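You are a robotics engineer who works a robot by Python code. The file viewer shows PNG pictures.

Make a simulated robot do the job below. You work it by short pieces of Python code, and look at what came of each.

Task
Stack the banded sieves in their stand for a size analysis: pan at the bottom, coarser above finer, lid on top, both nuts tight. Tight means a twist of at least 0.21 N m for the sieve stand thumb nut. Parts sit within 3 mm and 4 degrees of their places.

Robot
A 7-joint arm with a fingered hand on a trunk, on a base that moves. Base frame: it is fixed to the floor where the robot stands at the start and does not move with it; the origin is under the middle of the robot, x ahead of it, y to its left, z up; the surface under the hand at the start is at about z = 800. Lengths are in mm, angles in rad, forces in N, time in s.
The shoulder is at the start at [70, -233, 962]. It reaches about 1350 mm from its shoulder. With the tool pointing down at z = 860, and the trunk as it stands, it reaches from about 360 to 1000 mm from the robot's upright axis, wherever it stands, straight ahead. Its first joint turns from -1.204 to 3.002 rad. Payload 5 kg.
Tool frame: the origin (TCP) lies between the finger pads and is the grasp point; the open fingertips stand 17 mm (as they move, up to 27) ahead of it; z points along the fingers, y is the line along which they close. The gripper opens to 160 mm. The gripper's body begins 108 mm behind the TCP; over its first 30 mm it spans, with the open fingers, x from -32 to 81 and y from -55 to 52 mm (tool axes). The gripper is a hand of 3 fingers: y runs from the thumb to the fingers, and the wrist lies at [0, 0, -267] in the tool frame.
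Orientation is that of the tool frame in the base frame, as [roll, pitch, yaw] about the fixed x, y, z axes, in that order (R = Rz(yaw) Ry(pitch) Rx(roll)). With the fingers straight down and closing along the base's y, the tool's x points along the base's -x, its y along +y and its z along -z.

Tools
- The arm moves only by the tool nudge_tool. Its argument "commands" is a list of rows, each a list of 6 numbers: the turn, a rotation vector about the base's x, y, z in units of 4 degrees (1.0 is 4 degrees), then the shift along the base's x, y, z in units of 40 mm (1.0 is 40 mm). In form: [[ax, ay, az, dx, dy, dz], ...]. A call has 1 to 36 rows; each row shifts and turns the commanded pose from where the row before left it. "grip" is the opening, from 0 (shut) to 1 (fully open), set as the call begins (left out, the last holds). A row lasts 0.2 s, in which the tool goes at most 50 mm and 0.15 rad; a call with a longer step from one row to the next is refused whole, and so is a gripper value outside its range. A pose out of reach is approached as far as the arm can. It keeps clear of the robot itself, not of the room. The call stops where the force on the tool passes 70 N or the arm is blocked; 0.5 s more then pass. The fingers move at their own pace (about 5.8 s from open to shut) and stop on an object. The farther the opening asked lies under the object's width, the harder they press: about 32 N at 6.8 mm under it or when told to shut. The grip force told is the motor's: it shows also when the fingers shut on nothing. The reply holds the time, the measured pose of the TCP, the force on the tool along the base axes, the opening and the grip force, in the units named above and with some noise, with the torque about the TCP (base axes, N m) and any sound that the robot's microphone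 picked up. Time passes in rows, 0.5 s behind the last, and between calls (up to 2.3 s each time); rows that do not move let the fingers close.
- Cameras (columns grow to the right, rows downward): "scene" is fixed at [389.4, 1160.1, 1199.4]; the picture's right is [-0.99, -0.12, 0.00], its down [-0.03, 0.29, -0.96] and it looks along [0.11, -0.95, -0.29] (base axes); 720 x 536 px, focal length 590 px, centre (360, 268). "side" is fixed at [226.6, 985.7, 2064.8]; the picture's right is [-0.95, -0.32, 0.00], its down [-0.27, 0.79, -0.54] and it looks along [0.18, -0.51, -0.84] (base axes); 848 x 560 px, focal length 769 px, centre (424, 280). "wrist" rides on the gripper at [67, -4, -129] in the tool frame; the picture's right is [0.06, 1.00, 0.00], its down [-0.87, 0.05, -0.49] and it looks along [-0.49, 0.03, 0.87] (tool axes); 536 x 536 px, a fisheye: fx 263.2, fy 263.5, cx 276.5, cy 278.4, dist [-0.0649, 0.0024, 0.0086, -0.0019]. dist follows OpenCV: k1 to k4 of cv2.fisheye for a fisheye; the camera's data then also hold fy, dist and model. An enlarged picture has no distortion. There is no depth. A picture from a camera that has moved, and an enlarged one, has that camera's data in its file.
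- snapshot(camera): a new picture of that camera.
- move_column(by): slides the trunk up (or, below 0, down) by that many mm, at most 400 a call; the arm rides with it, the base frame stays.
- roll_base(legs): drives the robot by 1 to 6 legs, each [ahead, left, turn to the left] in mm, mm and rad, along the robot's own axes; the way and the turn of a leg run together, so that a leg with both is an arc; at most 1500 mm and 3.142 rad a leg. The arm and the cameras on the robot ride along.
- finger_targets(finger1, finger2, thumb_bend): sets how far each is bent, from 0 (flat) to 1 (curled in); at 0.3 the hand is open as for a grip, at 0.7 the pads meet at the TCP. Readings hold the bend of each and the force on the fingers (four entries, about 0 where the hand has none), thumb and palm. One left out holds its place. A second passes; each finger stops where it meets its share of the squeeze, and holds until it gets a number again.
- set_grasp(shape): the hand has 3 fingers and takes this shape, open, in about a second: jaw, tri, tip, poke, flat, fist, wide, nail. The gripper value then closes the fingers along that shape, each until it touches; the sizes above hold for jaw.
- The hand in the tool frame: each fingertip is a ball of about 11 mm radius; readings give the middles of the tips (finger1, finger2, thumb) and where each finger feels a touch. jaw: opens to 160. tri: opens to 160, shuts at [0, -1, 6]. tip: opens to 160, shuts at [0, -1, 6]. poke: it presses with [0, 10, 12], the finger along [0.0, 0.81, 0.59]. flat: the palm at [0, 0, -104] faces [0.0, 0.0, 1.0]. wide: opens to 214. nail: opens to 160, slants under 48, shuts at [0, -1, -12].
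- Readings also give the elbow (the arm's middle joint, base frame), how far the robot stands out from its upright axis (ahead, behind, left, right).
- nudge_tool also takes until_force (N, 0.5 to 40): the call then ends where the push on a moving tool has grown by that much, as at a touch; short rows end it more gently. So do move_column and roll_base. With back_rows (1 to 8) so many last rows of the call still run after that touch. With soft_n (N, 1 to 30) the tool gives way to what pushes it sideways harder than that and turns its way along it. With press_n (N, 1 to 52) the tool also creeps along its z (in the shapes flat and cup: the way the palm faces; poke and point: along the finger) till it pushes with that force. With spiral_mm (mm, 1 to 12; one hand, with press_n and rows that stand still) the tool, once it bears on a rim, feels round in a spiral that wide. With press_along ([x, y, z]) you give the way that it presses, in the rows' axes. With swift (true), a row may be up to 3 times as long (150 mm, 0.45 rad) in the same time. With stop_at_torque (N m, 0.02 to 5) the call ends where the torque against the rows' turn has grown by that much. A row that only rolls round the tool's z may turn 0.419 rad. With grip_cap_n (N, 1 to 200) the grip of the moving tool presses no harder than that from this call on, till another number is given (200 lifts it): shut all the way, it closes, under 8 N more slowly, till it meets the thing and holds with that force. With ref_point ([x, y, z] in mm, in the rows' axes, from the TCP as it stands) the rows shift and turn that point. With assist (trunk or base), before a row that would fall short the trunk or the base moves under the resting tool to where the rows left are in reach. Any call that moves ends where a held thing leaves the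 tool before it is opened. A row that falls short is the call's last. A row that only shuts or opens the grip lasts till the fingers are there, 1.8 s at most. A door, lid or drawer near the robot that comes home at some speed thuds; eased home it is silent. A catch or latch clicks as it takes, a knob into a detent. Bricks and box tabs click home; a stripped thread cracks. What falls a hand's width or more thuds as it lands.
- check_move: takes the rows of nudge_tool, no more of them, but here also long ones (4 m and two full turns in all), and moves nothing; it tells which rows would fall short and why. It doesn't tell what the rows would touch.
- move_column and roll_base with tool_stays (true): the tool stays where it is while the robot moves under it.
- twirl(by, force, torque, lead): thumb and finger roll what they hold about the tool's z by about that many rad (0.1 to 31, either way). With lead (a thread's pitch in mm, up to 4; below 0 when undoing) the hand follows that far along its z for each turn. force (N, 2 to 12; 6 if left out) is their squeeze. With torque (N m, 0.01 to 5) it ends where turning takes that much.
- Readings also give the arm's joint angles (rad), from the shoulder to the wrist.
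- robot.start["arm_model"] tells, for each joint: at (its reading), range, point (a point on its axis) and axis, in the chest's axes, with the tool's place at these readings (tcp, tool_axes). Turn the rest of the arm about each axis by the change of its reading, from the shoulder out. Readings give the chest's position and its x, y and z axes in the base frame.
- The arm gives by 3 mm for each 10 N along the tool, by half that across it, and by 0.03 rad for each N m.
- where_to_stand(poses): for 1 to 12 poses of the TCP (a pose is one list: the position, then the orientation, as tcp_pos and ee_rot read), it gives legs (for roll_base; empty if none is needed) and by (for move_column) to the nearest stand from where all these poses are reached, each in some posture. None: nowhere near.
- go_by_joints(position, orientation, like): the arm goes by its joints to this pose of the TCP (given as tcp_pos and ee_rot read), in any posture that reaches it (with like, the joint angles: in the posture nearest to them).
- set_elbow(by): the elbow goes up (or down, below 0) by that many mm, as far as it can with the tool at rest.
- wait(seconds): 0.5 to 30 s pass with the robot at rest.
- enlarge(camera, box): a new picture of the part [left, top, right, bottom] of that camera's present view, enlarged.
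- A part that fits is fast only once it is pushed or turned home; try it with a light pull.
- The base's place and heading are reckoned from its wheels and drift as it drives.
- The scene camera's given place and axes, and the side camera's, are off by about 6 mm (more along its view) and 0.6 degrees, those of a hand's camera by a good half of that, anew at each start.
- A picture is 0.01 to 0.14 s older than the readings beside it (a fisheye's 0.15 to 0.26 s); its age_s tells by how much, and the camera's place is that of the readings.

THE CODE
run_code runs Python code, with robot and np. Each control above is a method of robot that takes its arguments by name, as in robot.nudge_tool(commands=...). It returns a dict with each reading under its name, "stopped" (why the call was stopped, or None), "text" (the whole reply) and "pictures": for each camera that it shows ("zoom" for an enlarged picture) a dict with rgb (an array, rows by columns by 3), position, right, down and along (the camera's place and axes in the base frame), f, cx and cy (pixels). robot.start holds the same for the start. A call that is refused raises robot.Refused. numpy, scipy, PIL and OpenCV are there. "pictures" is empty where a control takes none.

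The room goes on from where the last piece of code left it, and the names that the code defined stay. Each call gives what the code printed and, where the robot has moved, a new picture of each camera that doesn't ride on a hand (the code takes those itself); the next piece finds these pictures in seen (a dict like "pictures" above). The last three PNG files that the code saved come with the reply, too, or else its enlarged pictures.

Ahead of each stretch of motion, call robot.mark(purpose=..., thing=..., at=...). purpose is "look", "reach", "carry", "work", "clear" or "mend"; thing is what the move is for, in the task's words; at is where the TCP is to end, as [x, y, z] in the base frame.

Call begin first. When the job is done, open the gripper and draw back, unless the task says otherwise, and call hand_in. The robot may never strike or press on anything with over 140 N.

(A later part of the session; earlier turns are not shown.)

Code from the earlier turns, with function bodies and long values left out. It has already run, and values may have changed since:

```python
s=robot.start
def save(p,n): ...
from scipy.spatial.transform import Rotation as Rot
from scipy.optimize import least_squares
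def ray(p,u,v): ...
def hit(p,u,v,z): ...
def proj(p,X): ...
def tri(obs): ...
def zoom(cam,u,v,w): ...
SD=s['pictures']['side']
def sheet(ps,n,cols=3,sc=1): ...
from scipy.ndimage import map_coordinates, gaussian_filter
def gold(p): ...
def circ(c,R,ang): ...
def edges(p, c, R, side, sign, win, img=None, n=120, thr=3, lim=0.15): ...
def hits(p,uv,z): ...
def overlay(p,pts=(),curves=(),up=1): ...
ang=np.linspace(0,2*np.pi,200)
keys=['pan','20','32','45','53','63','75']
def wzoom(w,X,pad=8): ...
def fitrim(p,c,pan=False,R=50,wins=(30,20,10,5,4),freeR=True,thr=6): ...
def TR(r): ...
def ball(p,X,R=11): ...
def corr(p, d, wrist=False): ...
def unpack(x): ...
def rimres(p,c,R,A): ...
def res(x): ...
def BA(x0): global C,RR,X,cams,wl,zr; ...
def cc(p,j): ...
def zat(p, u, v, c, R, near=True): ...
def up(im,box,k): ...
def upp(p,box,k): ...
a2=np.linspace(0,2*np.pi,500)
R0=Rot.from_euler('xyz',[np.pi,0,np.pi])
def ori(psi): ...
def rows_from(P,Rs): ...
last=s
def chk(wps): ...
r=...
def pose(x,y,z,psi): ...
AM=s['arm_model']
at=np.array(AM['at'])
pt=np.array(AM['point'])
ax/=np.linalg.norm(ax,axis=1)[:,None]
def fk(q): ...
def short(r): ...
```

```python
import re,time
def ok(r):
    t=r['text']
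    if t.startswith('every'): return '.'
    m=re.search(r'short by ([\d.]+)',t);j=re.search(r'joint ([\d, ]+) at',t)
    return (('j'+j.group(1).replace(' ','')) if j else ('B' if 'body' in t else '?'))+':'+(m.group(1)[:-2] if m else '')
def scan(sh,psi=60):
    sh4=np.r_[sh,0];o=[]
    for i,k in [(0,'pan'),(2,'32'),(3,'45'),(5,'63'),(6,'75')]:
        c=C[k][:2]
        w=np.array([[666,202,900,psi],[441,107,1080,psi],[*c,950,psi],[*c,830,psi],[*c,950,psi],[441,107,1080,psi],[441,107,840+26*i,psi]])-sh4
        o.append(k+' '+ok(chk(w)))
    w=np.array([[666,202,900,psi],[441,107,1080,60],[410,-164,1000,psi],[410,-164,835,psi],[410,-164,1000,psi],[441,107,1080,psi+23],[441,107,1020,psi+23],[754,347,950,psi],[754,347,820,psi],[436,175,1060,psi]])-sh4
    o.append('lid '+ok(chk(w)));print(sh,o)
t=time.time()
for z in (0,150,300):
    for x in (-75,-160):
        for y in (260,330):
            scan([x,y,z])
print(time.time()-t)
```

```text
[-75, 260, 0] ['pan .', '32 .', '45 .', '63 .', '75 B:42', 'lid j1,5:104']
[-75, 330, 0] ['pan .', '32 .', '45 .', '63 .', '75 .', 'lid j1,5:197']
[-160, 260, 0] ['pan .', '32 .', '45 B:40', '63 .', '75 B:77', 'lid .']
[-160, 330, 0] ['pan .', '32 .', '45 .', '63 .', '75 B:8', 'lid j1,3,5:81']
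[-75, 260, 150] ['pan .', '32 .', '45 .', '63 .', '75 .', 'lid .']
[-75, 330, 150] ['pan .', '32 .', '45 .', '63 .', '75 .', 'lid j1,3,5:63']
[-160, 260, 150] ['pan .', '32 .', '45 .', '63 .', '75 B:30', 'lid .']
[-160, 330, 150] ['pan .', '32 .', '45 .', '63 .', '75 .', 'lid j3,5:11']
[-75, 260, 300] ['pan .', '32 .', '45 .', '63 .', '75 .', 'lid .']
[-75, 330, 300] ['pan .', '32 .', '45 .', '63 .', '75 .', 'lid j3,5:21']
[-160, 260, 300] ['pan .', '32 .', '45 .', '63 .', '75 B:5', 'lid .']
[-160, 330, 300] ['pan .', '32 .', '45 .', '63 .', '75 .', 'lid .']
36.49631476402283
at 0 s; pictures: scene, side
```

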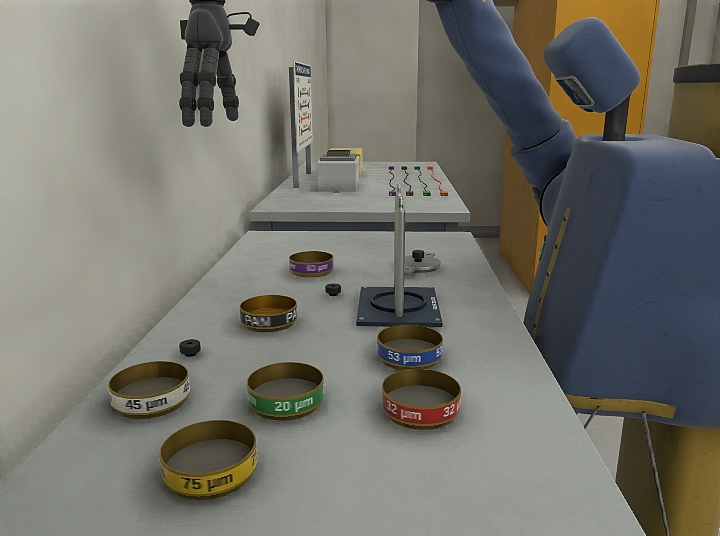

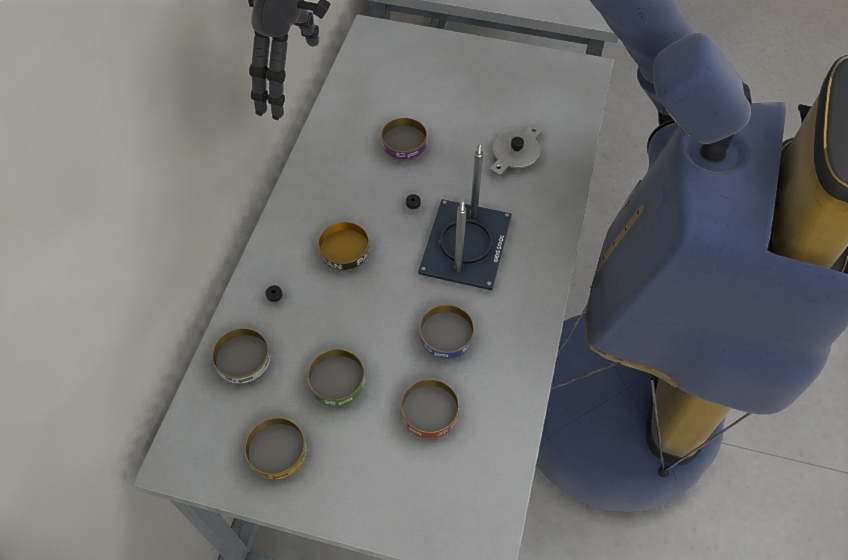

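```python
import io,contextlib
b=io.StringIO()
with contextlib.redirect_stdout(b): scan([-100,280,250])
print(b.getvalue())
assert ':' not in b.getvalue()
robot.mark(purpose='reach',thing='pan',at=[666,202,832])
r=robot.roll_base(legs=[[-100,280,0]]);print(r['text'])
r=robot.move_column(by=250,tool_stays=True);print(r['text']);last=r
r1=r
w1=robot.snapshot(camera='wrist')['pictures']['wrist'];save(w1,'w1.png')
```

```text
[-100, 280, 250] ['pan .', '32 .', '45 .', '63 .', '75 .', 'lid .']

t: 2.4
tcp_pos: [672.0, 384.3, 1156.1]
ee_rot: [3.142, -0.001, 3.139]
force: [-0.3, 0.3, 0.6]
torque: [-0.01, 0.01, -0.04]
finger_gap: 160.1
gripper_force: 0.0
shape: jaw
bend: [0.3, 0.3, 0.3]
finger forces: [0.1, 0.0, 0.0, 0.0, 0.0, 0.1]
fingertips: [[14.3, 90.3, 5.9], [-15.3, 90.7, 6.3], [0.5, -91.9, 6.2]]
joint angles: [2.606, -0.188, -2.426, 1.066, -1.464, 1.354, 0.819]
elbow: [273.5, 176.8, 1418.2]
trunk travel left (down, up): [-352.0, 588.0]
robot x, y, heading: [-102.9, 280.8, 0.001]
stands out: [831.0, 280.0, 280.0, 315.0]
chest position: [-96.5, 281.8, 961.2]
chest axes: [[1.0, -0.0023, -0.0039], [0.0023, 1.0, 0.0006], [0.0039, -0.0006, 1.0]]
t: 6.6
tcp_pos: [672.7, 382.4, 1153.4]
ee_rot: [3.142, -0.001, 3.139]
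force: [0.0, -0.1, 0.2]
torque: [0.0, 0.02, -0.03]
finger_gap: 160.1
gripper_force: 0.1
shape: jaw
bend: [0.3, 0.3, 0.3]
finger forces: [0.0, 0.1, 0.1, 0.1, 0.1, 0.0]
fingertips: [[14.3, 90.3, 5.9], [-15.3, 90.7, 6.3], [0.5, -91.9, 6.2]]
joint angles: [2.293, 0.087, -2.042, 1.501, -1.236, 0.744, 1.367]
elbow: [402.1, 31.4, 1570.5]
trunk travel left (down, up): [-602.0, 338.0]
robot x, y, heading: [-102.7, 280.3, 0.001]
stands out: [833.0, 280.0, 280.0, 338.0]
chest position: [-94.6, 278.6, 1211.2]
chest axes: [[1.0, -0.0026, -0.0047], [0.0026, 1.0, 0.0015], [0.0047, -0.0015, 1.0]]
at 7 s; pictures: scene, side, w1.png
```

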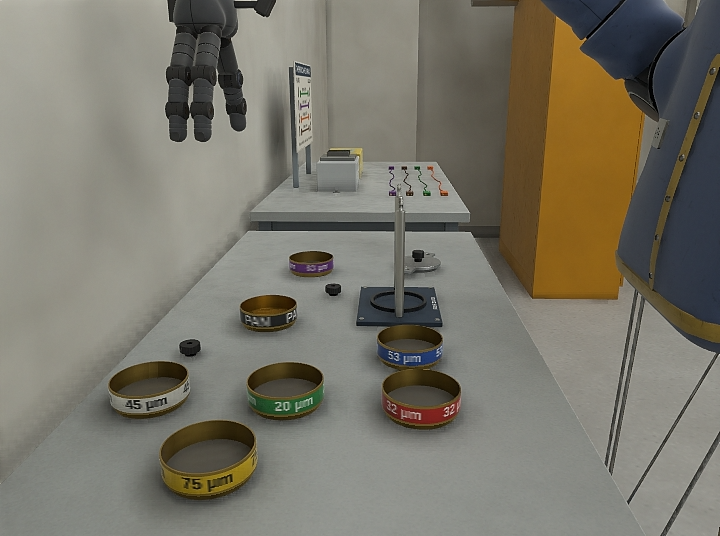

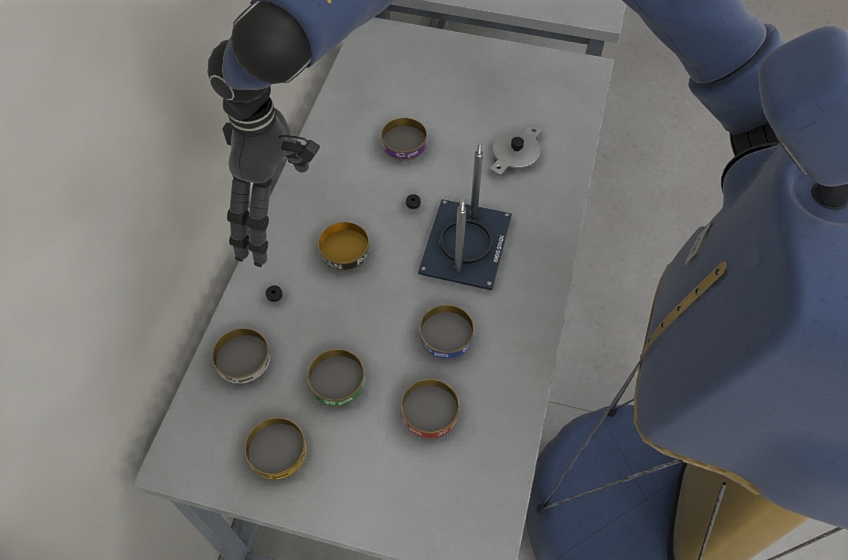

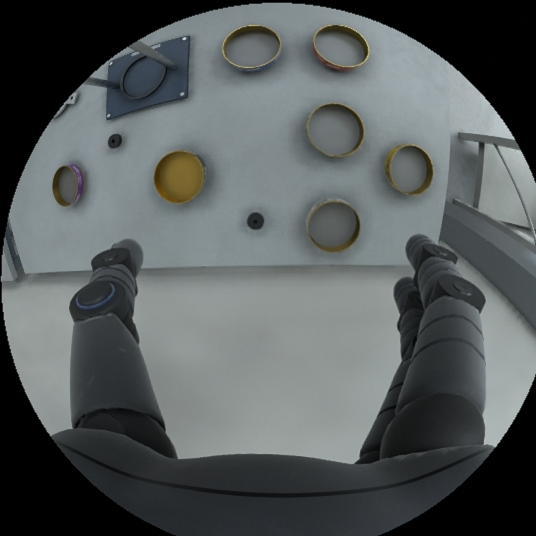

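```python
def wobs(w,ks,Cs=None,show=None):
    out=[];ims=[]
    for k in ks:
        c0=(Cs or C)[k]
        p=wzoom(cc(w,2),circ(c0,54,ang),3)
        c,R,A,B,e=fitrim(cc(p,2),c0,k=='pan',wins=(25,12,6,4,3))
        print(k,c,c-c0,round(R,2),len(A),len(B),e.round(2),p['f'])
        out.append((2,p,k,A,B));ims.append(overlay(p,[A,B]))
    if show: sheet(ims,show,min(4,len(ims)),0.7)
    return out
ob1=wobs(w1,keys)
t3=zoom('scene',207,105,120);t4=zoom('side',255,230,141);t5=zoom('side',275,135,170)
P,Rm=TR(r1);tips1=P+np.array([[15,90.3,6.3],[-15,90.3,6.3],[0.3,-92,6]])@Rm.T
def box(lo,hi):
    g=[];t=np.linspace(0,1,60)[:,None]
    import itertools
    for a in range(3):
        for m in itertools.product((0,1),repeat=3):
            if m[a]==0:
                p0=np.where(m,hi,lo).astype(float);p1=p0.copy();p1[a]=hi[a];g.append(p0+t*(p1-p0))
    return np.concatenate(g)
ims=[overlay(cc(p,j),[],[ball(cc(p,j),t) for t in tips1]) for j,p in ((0,t3),(1,t4))]
sheet(ims,'b.png',2,1.2)
save({'rgb':overlay(cc(t5,1),[],[P+box([60,-19,-152],[88,11,-122])@Rm.T])},'c.png')
```

```text
pan [665.19 205.11 832.35] [-1.18  3.1   0.  ] 50.17 66 0 0.05 1493.0
20 [568.93 476.92 832.35] [-1.53  3.3   0.  ] 50.31 71 0 0.0 1169.5
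32 [391.65 478.4  832.35] [-1.54  2.45  0.  ] 49.87 65 23 0.36 268.7
45 [748.9  492.44 832.35] [-1.5   3.03  0.  ] 50.06 66 0 0.0 1957.3
53 [416.   325.6  832.35] [3.1  4.45 0.  ] 54.15 36 10 0.18 550.3
63 [ 649.72 -105.39  832.35] [-0.22  2.2   0.  ] 50.04 62 40 0.15 736.8
75 [615.29 632.84 832.35] [-1.59  3.77  0.  ] 50.19 64 26 0.07 1225.6
at 7 s; pictures: c.png
```

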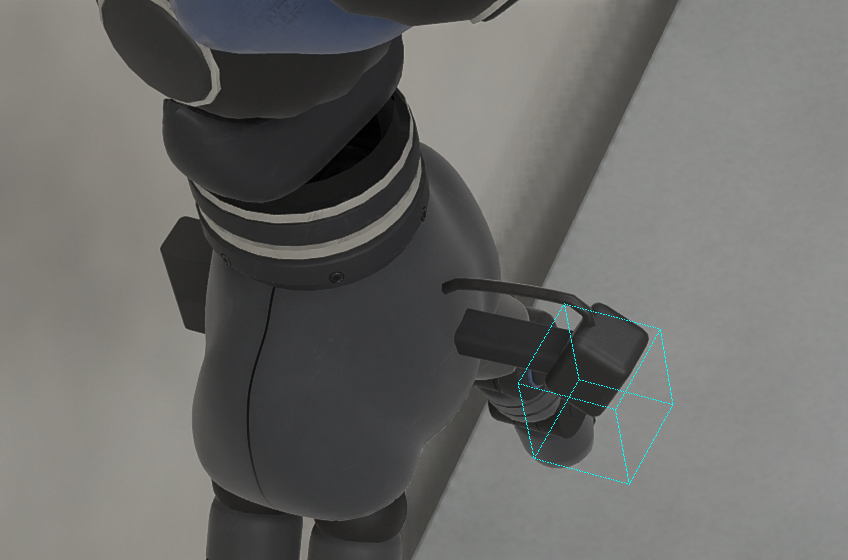

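View /workdir/runs/start0/b.png

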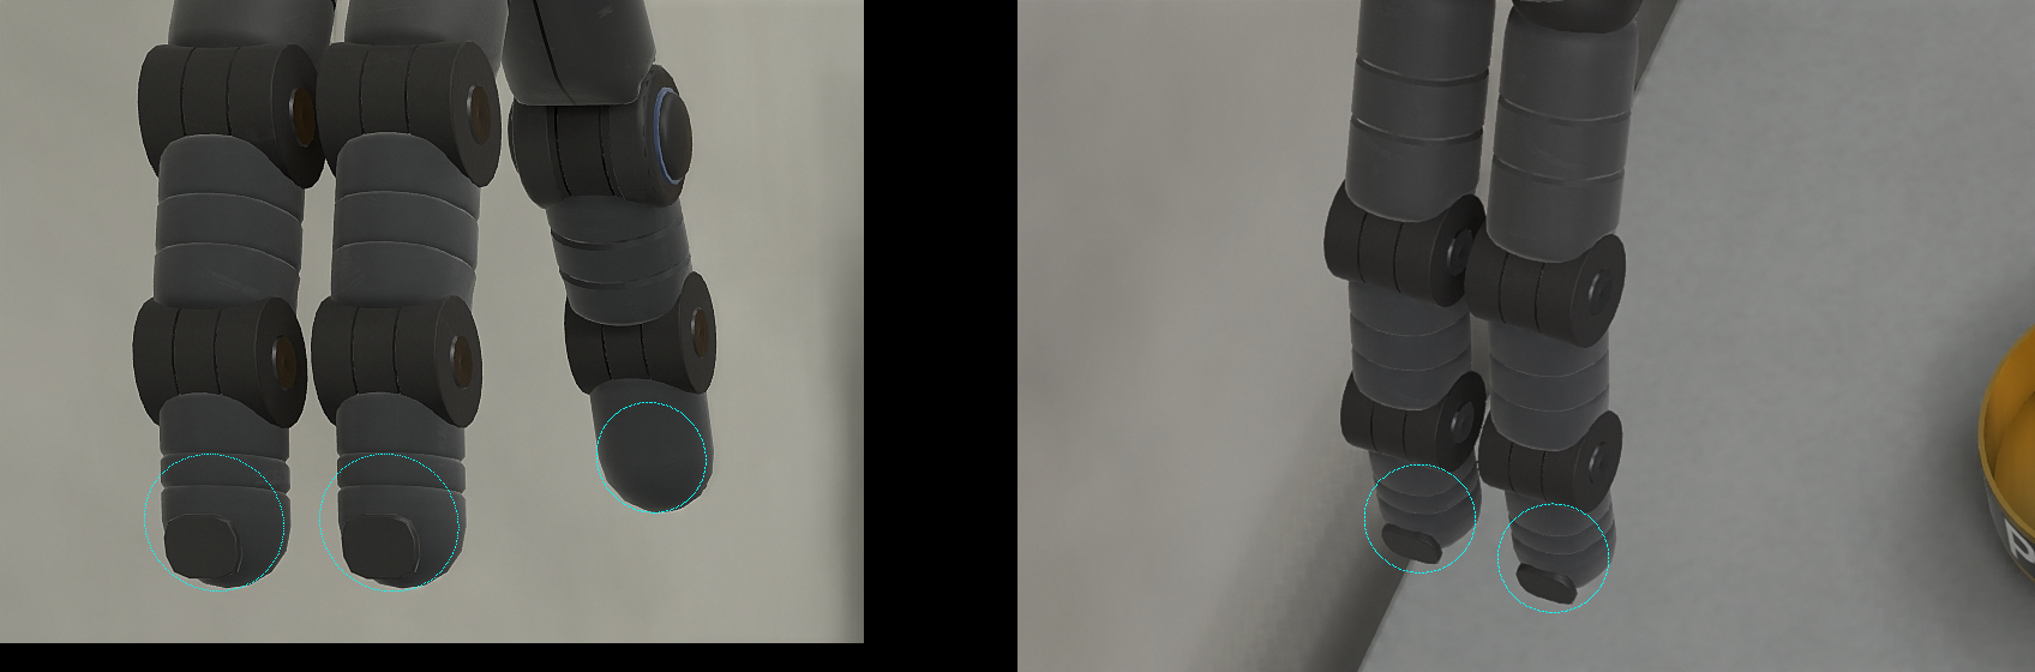

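```python
from scipy.spatial.transform import Slerp
LOG=[]
def psi_of(r): return float(np.degrees((Rot.from_euler('xyz',r['ee_rot'])*R0.inv()).as_euler('zyx')[0]))
def tilt_of(r):
    z=Rot.from_euler('xyz',r['ee_rot']).as_matrix()[:,2];return np.degrees(z[:2])
def rep(r,full=False):
    global last
    last=r;LOG.append({k:v for k,v in r.items() if k!='pictures'})
    if full: print(r['text']);return r
    std={'stopped','text','t','tcp_pos','ee_rot','force','torque','finger_gap','gripper_force','shape','bend','finger forces','fingertips','joint angles','elbow','trunk travel left (down, up)','robot x, y, heading','stands out','chest position','chest axes','pictures'}
    print('t',r['t'],'tcp',r['tcp_pos'],'psi %.1f'%psi_of(r),'tilt',tilt_of(r),'F',r['force'],'T',r['torque'],'gap',r['finger_gap'],'gf',r['gripper_force'],'stop',r['stopped'])
    print('   tips',r['fingertips'],'ff',r['finger forces'],'q',r['joint angles'],{k:v for k,v in r.items() if k not in std})
    return r
def plan(wps,psi=None,Rend=None,v=46,blend=60,acc=16,rot_span=(0,1),start=None,vend=None):
    p0=np.array(last['tcp_pos'] if start is None else start,float);W=[p0]+[np.array(w,float) for w in wps]
    pts=[W[0]];bl=np.broadcast_to(blend,(max(len(W)-2,1),))
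    for i in range(1,len(W)-1):
        a,b,c=W[i-1],W[i],W[i+1];la,lc=np.linalg.norm(b-a),np.linalg.norm(c-b)
        da=min(bl[i-1],la*(1 if i==1 else .5));dc=min(bl[i-1],lc*(1 if i==len(W)-2 else .5))
        A=b+(a-b)/la*da;Cc=b+(c-b)/lc*dc
        for t in np.linspace(0,1,20): pts.append((1-t)**2*A+2*t*(1-t)*b+t*t*Cc)
    pts.append(W[-1]);pts=np.array(pts);S=np.r_[0,np.cumsum(np.linalg.norm(np.diff(pts,axis=0),axis=1))];L=S[-1]
    Ra=Rot.from_euler('xyz',last['ee_rot']);Rb=Rend if Rend is not None else (Ra if psi is None else ori(psi))
    rv=(Rb*Ra.inv()).as_rotvec();A=np.linalg.norm(rv)
    for n in range(1,80):
        i=np.arange(n);st=np.minimum(v,np.minimum(acc*(i+1),(vend or acc*.6)+acc*(n-1-i)))
        if st.sum()<L: continue
        u=np.r_[0,np.cumsum(st)]/st.sum();w=np.clip((u-rot_span[0])/(rot_span[1]-rot_span[0]),0,1)
        if np.diff(w).max()*A<0.145: break
    P=np.stack([np.interp(u*L,S,pts[:,k]) for k in range(3)],1)
    return rows_from(P,[Rot.from_rotvec(rv*x)*Ra for x in w])
def go(wps,psi=None,hold=0,check=True,kw=None,**k):
    rows=plan(wps,psi,**k)+[[0.]*6]*hold
    assert len(rows)<=36,len(rows)
    if check:
        t=robot.check_move(commands=rows)['text'];assert t.startswith('every'),t
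    return rep(robot.nudge_tool(commands=rows,**(kw or {})))
def snapw(): return robot.snapshot(camera='wrist')['pictures']['wrist']
robot.mark(purpose='reach',thing='pan',at=[666,205,832])
r2=go([[666,205,940],[666,205,885]],60,kw=dict(grip=130/160),rot_span=(0,.9))
print(r2['pictures'].keys())
w2=snapw();save(w2,'w.png')
ob2=wobs(w2,['pan','63'],show='a.png')
```

```text
t 9.8 tcp [664.3, 207.7, 888.8] psi 59.7 tilt [-0.14 -0.05] F [0.3, -0.2, -0.6] T [-0.01, 0.01, 0.0] gap 127.2 gf 0.0 stop None
   tips [[14.7, 75.5, 5.6], [-15.7, 75.0, 5.7], [-0.4, -76.6, 4.8]] ff [0.0, 0.0, 0.0, 0.0, 0.0, 0.1] q [2.068, 0.346, -2.232, 1.801, -1.009, 0.344, 0.353] {"joints allow a turn about the tool's z of": [2.793, -3.491]}
dict_keys([])
pan [669.35 207.43 832.35] [2.97 5.42 0.  ] 49.83 85 0 0.12 798.0
63 [ 649.94 -107.59  832.35] [0. 0. 0.] 50.0 0 0 0.0 344.9
at 10 s; pictures: scene, side, w.png, a.png
```

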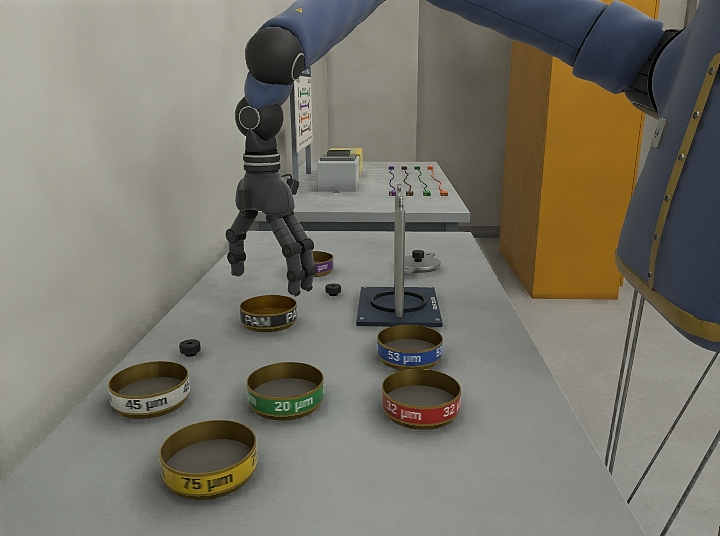

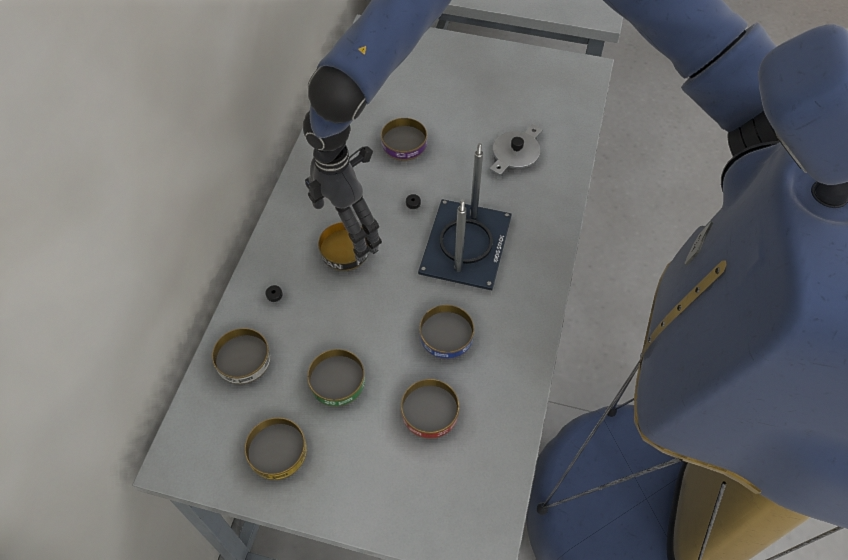

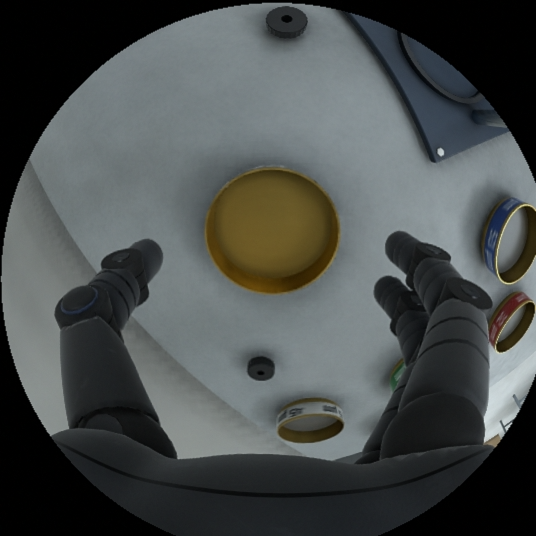

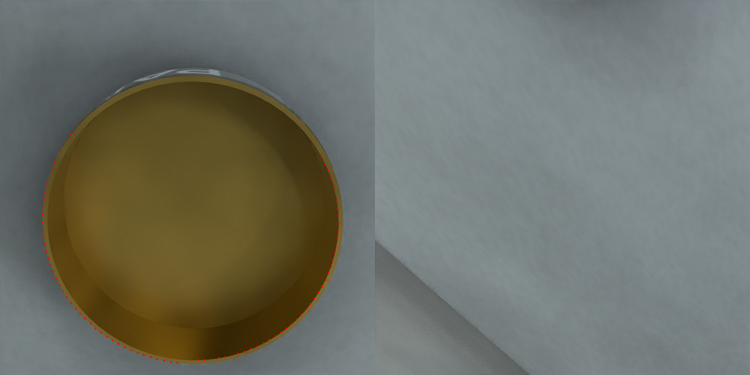

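```python
def gold(p):
    if '_g' not in p:
        a=np.asarray(p['rgb']).astype(float)
        p['_g']=gaussian_filter(np.clip((a[...,0]-a[...,2])/(a.sum(2)+30)*300,-10,65),0.7)
    return p['_g']
print(fitrim(cc(ob2[0][1],2),C['pan']+[3,5,0],True,wins=(25,12,6,4,3))[:2])
r=go([[668.5,206.3,826.5]],60,acc=12)
r3=rep(robot.nudge_tool(commands=[[0]*6],grip=0.5,grip_cap_n=16))
w3=snapw()
ob3=wobs(w3,['pan'])
g1=zoom('scene',268,295,130);g2=zoom('side',343,240,141)
sheet([g1,g2,w3,ob3[0][1]],'a.png',2)
```

```text
(array([668.58, 207.89, 832.35]), np.float64(50.61248049239025))
t 11.3 tcp [668.4, 207.8, 826.6] psi 60.5 tilt [-0.99  0.76] F [-4.1, 4.3, 7.0] T [0.29, 0.53, -0.08] gap 135.0 gf 0.1 stop None
   tips [[15.3, 79.1, 5.8], [-14.6, 77.6, 6.2], [-0.1, -78.1, 4.3]] ff [7.6, 6.0, 0.0, 0.0, 0.0, 0.1] q [1.948, 0.363, -2.196, 1.759, -1.026, 0.274, 0.3] {'touch': [[18.7, 82.7, 15.2], [-17.2, 83.1, 15.9], None], "joints allow a turn about the tool's z of": [2.793, -3.316]}
t 16.5 tcp [668.7, 207.3, 826.9] psi 60.3 tilt [-0.82  0.6 ] F [-2.8, 1.2, 8.3] T [0.27, 0.47, 0.0] gap 122.4 gf 4.5 stop None
   tips [[15.0, 74.6, 6.3], [-14.9, 74.9, 7.1], [-0.3, -62.7, 5.6]] ff [6.7, 5.6, 0.1, 0.0, 0.1, 0.1] q [1.948, 0.361, -2.196, 1.759, -1.026, 0.271, 0.302] {'mean force': [-1.38, 0.96, 8.57], 'touch': [[17.5, 78.1, 15.9], [-18.0, 77.0, 15.2], None], "joints allow a turn about the tool's z of": [2.793, -3.316]}
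pan [666.38 202.01 832.35] [0. 0. 0.] 50.0 0 0 0.0 553.3
at 17 s; pictures: scene, side, a.png
```

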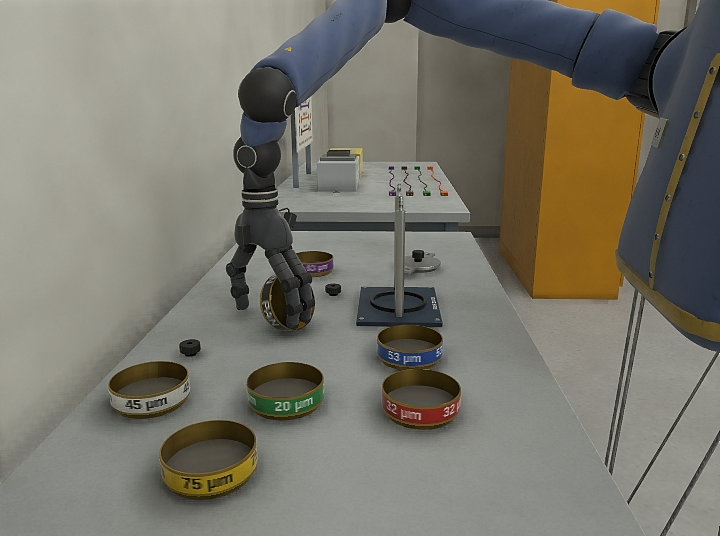

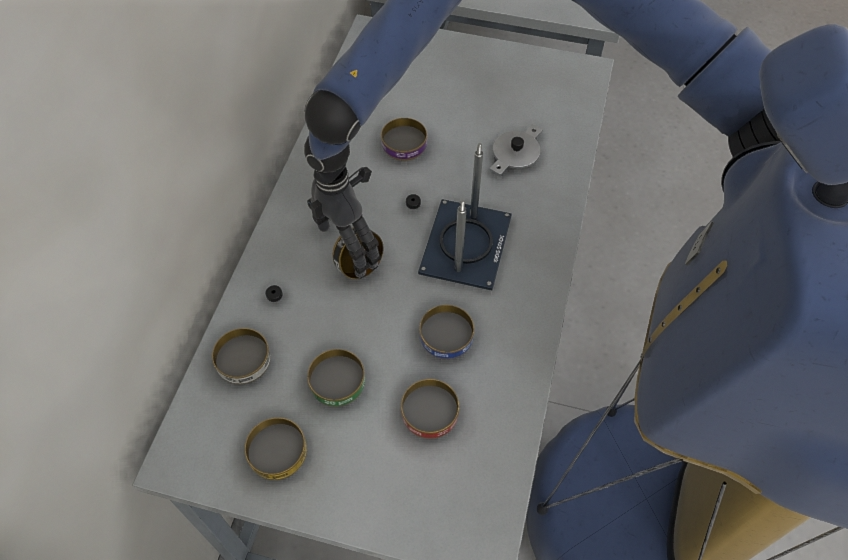

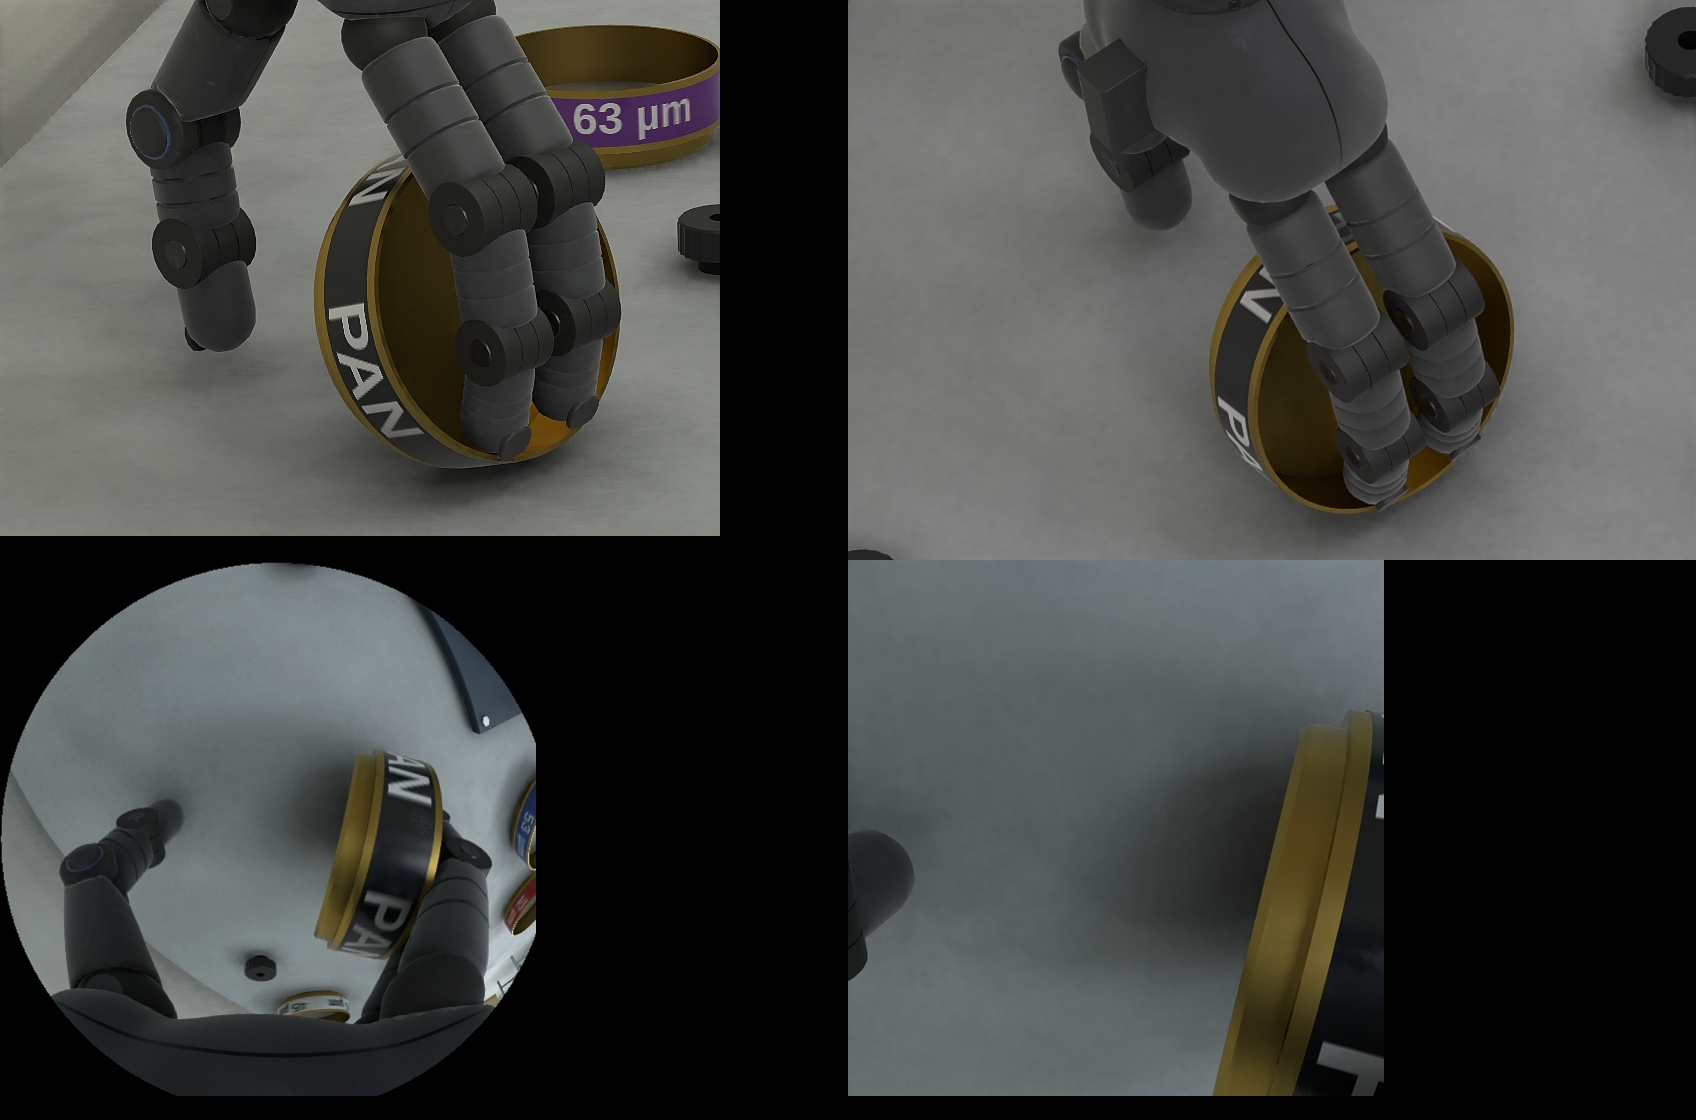

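```python
keep=last;last=r2;print(np.array(plan([[668.5,206.3,826.5]],60,acc=12))*[4,4,4,40,40,40]);last=keep
print(LOG[-2]['text'])
ga,gb=cc(g1,0),cc(g2,1)
pa=np.array([[412,165],[385,210],[373,260],[374,310],[390,365],[420,415],[460,450],[500,462],[560,445],[608,370],[617,280],[607,220]])
pb=np.array([[1345,243],[1300,275],[1265,330],[1252,400],[1265,465],[1300,502],[1350,512],[1430,483],[1500,385],[1512,325],[1497,265],[1455,233]])-[848,0]
def circ3(q,R=49):
    n=np.array([np.sin(q[3])*np.cos(q[4]),np.sin(q[3])*np.sin(q[4]),np.cos(q[3])]);a=np.array([-np.sin(q[4]),np.cos(q[4]),0]);b=np.cross(n,a)
    t=np.linspace(0,2*np.pi,1500)[:,None];return q[:3]+R*(np.cos(t)*a+np.sin(t)*b),n
def f(q):
    Cc,n=circ3(q);return np.concatenate([np.linalg.norm(proj(p,Cc)[None]-u[:,None],axis=2).min(1) for p,u in((ga,pa),(gb,pb))])
so=least_squares(f,[615,235,852,1.25,2.6],x_scale=[1,1,1,.02,.02],diff_step=1e-3);qp=so.x;print(qp[:3],np.degrees(qp[3:]),f(qp))
Cc,n=circ3(qp);print('lowest rim',Cc[Cc[:,2].argmin()])
P,Rm=TR(last);tp=P+np.array(last['fingertips'])@Rm.T;print(tp)
sheet([overlay(p,[],[Cc]+[ball(p,t) for t in tp]+[circ(C['pan']-[0,0,34],46,a2)]) for p in(ga,gb)],'a.png',2,1.2)
```

```text
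[[  0.01  -0.02   0.03   0.54  -0.18  -7.99]
 [  0.01  -0.03   0.07   1.08  -0.36 -15.97]
 [  0.02  -0.05   0.09   1.4   -0.47 -20.77]
 [  0.01  -0.03   0.05   0.86  -0.29 -12.78]
 [  0.    -0.01   0.02   0.32  -0.11  -4.79]]
t: 11.3
tcp_pos: [668.4, 207.8, 826.6]
ee_rot: [3.12, 0.003, -2.086]
force: [-4.1, 4.3, 7.0]
torque: [0.29, 0.53, -0.08]
finger_gap: 135.0
gripper_force: 0.1
shape: jaw
bend: [0.36, 0.36, 0.36]
finger forces: [7.6, 6.0, 0.0, 0.0, 0.0, 0.1]
fingertips: [[15.3, 79.1, 5.8], [-14.6, 77.6, 6.2], [-0.1, -78.1, 4.3]]
touch: [[18.7, 82.7, 15.2], [-17.2, 83.1, 15.9], -]
joint angles: [1.948, 0.363, -2.196, 1.759, -1.026, 0.274, 0.3]
elbow: [476.5, -127.3, 1389.2]
joints allow a turn about the tool's z of: [2.793, -3.316]
trunk travel left (down, up): [-602.0, 338.0]
robot x, y, heading: [-102.7, 280.4, 0.001]
stands out: [860.0, 280.0, 280.0, 500.0]
chest position: [-95.3, 278.3, 1211.8]
chest axes: [[1.0, -0.0024, -0.0046], [0.0024, 1.0, 0.0025], [0.0046, -0.0025, 1.0]]
[613.97 232.4  853.13] [ 67.79 146.6 ] [ 2.11  1.98  3.08  2.86  2.35  0.59  4.8   5.5   2.15  4.33  0.39 10.28  3.95  5.81  2.86  1.36  2.3   5.44  3.48  0.35  4.85  1.47  3.99  2.94]
lowest rim [598.54 242.63 807.77]
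[[596.38 231.28 821.88]
 [610.92 257.41 821.15]
 [723.23 176.57 820.2 ]]
at 17 s; pictures: none, as the robot has not moved
```

View /workdir/runs/start0/a.png

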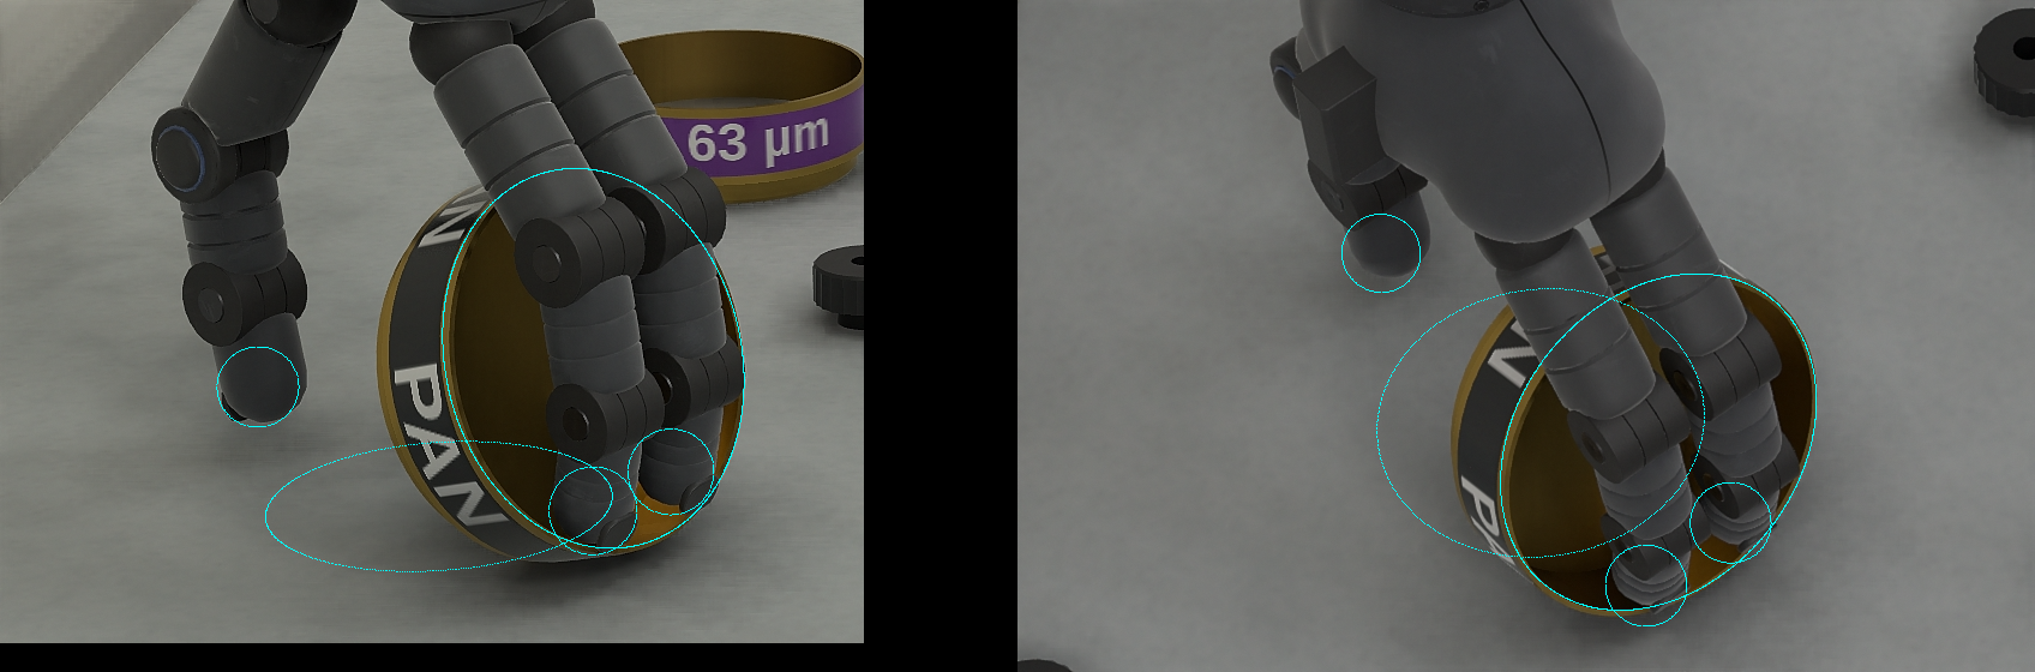

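```python
u=np.array([np.cos(np.radians(148)),np.sin(np.radians(148)),0]);P=np.array(last['tcp_pos']);ez=np.array([0,0,1.])
wp=[P+a*u+b*ez for a,b in[(-2,4),(-7.5,9.5),(-18.5,15),(-27.5,16.5),(-37,16),(-42,17)]]
robot.mark(purpose='mend',thing='pan',at=[float(v) for v in wp[-1]])
r=go(wp,None,Rend=Rot.from_euler('xyz',last['ee_rot']),v=3.2,acc=3,blend=3,check=False,kw=dict(grip=130/160))
w3=snapw()
g1=zoom('scene',268,295,130);g2=zoom('side',343,240,141)
sheet([g1,g2,w3],'a.png',3,0.8)
```

```text
t 20.6 tcp [703.6, 185.3, 847.7] psi 60.5 tilt [-1.66  1.2 ] F [-3.9, 0.3, 13.7] T [0.54, 1.0, 0.02] gap 130.9 gf 0.0 stop None
   tips [[15.5, 77.0, 6.8], [-14.8, 75.6, 5.5], [0.1, -76.6, 5.1]] ff [6.3, 6.9, 0.1, 0.1, 0.1, 0.0] q [1.969, 0.368, -2.215, 1.674, -1.033, 0.347, 0.218] {'touch': [[14.4, 82.6, 16.2], [-14.1, 82.2, 17.0], None], "joints allow a turn about the tool's z of": [2.793, -3.316]}
at 21 s; pictures: scene, side
```

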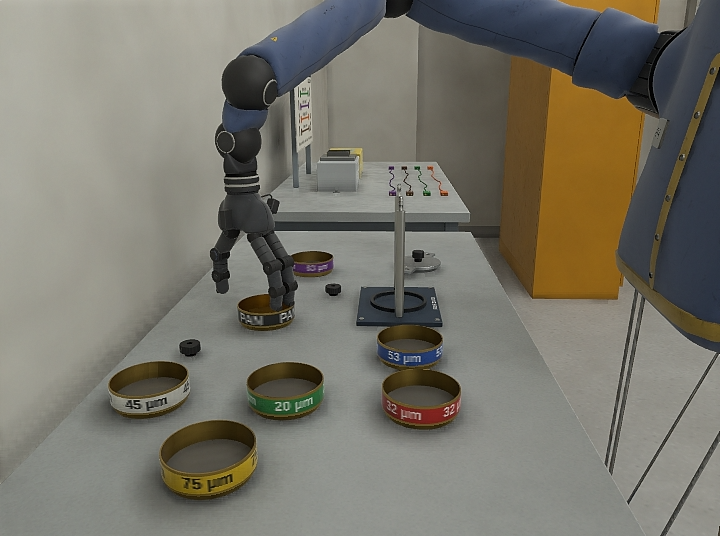

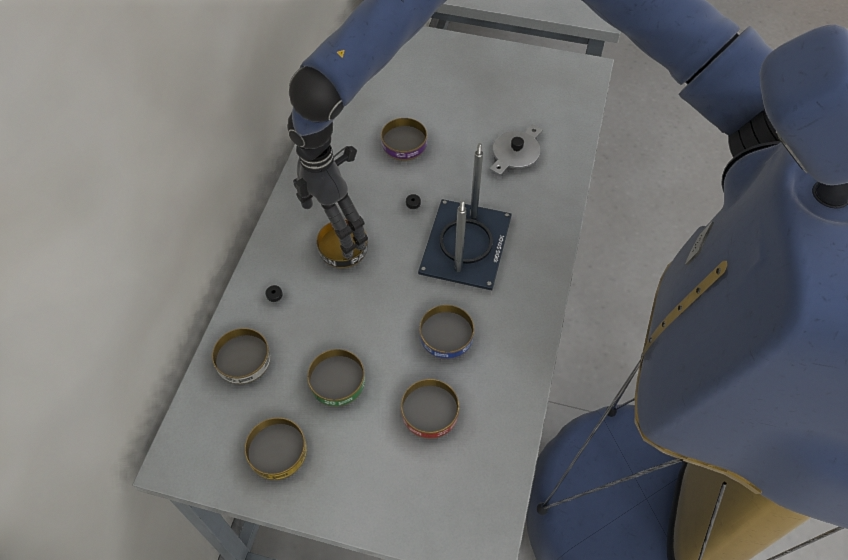

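View /workdir/runs/start0/a.png

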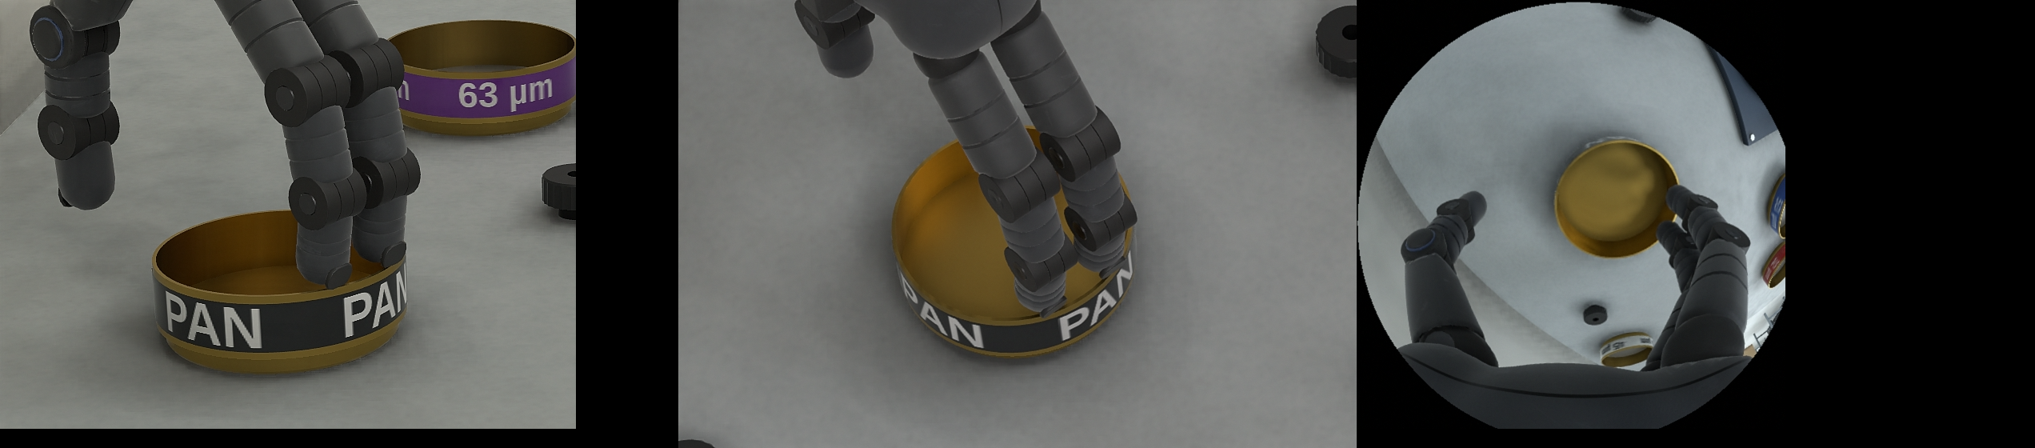

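```python
for j,p in ((0,g1),(1,g2)): print(fitrim(cc(p,j),C['pan']+[4,-2,0],True,freeR=False,wins=(14,8,5,4))[:2])
cp=fitrim(cc(g2,1),C['pan']+[4,-2,0],True,freeR=False,wins=(14,8,5,4))[0]
OFF=np.array([2,4,0.])
P=np.array(last['tcp_pos'])-[0,0,3.5]
last=dict(last);last['ee_rot']=list(ori(60.3).as_euler('xyz'))
tg=cp+OFF
robot.mark(purpose='mend',thing='pan',at=[float(tg[0]),float(tg[1]),868.])
r=go([P+[1,-.6,26],[tg[0],tg[1],868]],60,start=P,blend=10,v=14,acc=6,hold=1)
w4=snapw();r4=r
g1=zoom('scene',268,295,130);g2=zoom('side',343,240,141)
cp=fitrim(cc(g2,1),cp,True,freeR=False,wins=(14,8,5,4))[0];print(cp)
ob4=wobs(w4,['pan'],{'pan':cp})
sheet([g1,g2,w4],'a.png',3,0.8)
```

```text
(array([672.09, 196.35, 832.35]), np.float64(49.999498933266686))
(array([671.78, 197.19, 832.35]), np.float64(50.0006488689578))
t 22.2 tcp [673.6, 200.8, 866.4] psi 59.8 tilt [0.24 0.12] F [-0.2, 0.2, -0.5] T [-0.01, -0.02, -0.03] gap 129.3 gf 0.1 stop None
   tips [[15.0, 74.6, 6.0], [-14.8, 75.6, 5.5], [0.1, -76.6, 5.1]] ff [0.1, 0.0, 0.1, 0.1, 0.0, 0.1] q [2.004, 0.372, -2.189, 1.775, -1.051, 0.298, 0.311] {"joints allow a turn about the tool's z of": [2.793, -3.316]}
[671.77 197.19 832.35]
pan [673.18 203.17 832.35] [1.41 5.98 0.  ] 50.33 87 0 0.01 716.1
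at 22 s; pictures: scene, side
```

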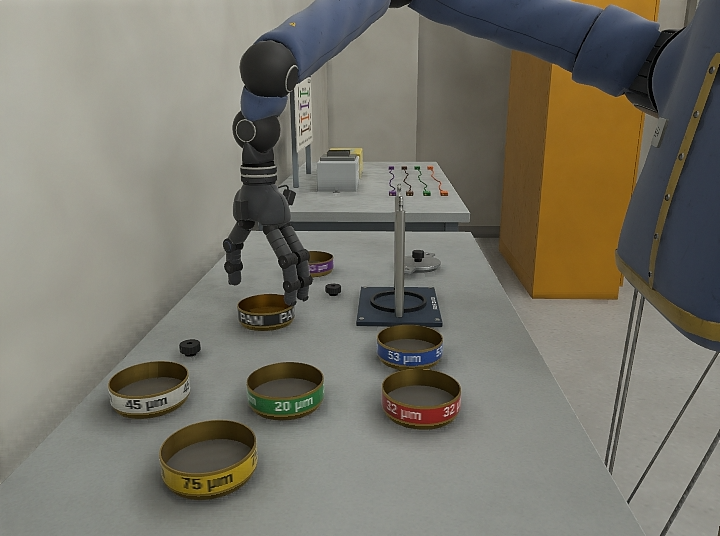

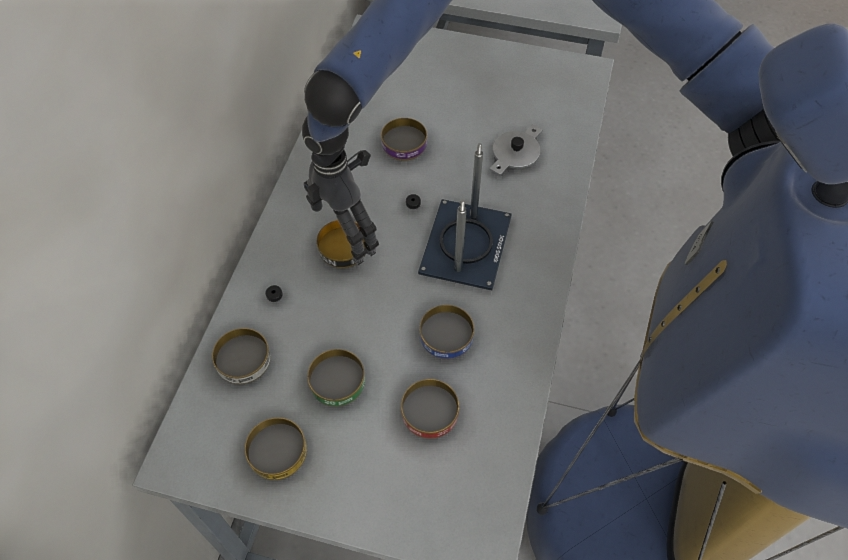

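```python
OFF=np.array([1.8,5,0.])
tg=cp+OFF
robot.mark(purpose='reach',thing='pan',at=[float(tg[0]),float(tg[1]),826.5])
r=go([[tg[0],tg[1],826.5]],None,v=5,acc=5,kw=dict(until_force=2,grip=130/160))
if r['stopped'] is None and max(r['finger forces'])<0.5:
    r3=rep(robot.nudge_tool(commands=[[0]*6],grip=0.5,grip_cap_n=16))
w3=snapw()
g1=zoom('scene',268,295,130);g2=zoom('side',343,240,141)
ob3=wobs(w3,['pan'],{'pan':cp+OFF})
sheet([g1,g2,w3,ob3[0][1]],'g.png',2,.8)
```

```text
t 24.5 tcp [673.7, 201.7, 826.6] psi 59.8 tilt [0.19 0.15] F [1.1, 0.2, -0.4] T [-0.01, -0.03, -0.01] gap 129.3 gf 0.0 stop None
   tips [[15.0, 74.6, 6.0], [-14.8, 75.6, 5.5], [0.1, -76.6, 5.1]] ff [0.0, 0.1, 0.1, 0.1, 0.0, 0.0] q [1.948, 0.365, -2.199, 1.758, -1.03, 0.253, 0.305] {"joints allow a turn about the tool's z of": [2.793, -3.316]}
t 26.1 tcp [673.6, 201.5, 826.6] psi 59.8 tilt [0.24 0.12] F [0.5, -0.1, 0.6] T [0.0, -0.04, -0.02] gap 89.3 gf 16.2 stop None
   tips [[15.2, 51.5, 6.2], [-14.7, 51.8, 6.3], [0.0, -61.4, 5.6]] ff [7.9, 7.9, 0.0, 0.1, 16.1, 0.1] q [1.95, 0.365, -2.199, 1.759, -1.03, 0.251, 0.307] {'mean force': [-0.19, 0.05, 0.38], 'touch': [[11.9, 45.1, 6.9], [-13.0, 45.3, 6.6], [0.3, -52.2, 4.4]], "joints allow a turn about the tool's z of": [2.793, -3.316]}
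pan [679.12 199.33 832.35] [ 5.55 -2.86  0.  ] 50.61 84 0 0.05 574.2
at 26 s; pictures: scene, side, g.png
```

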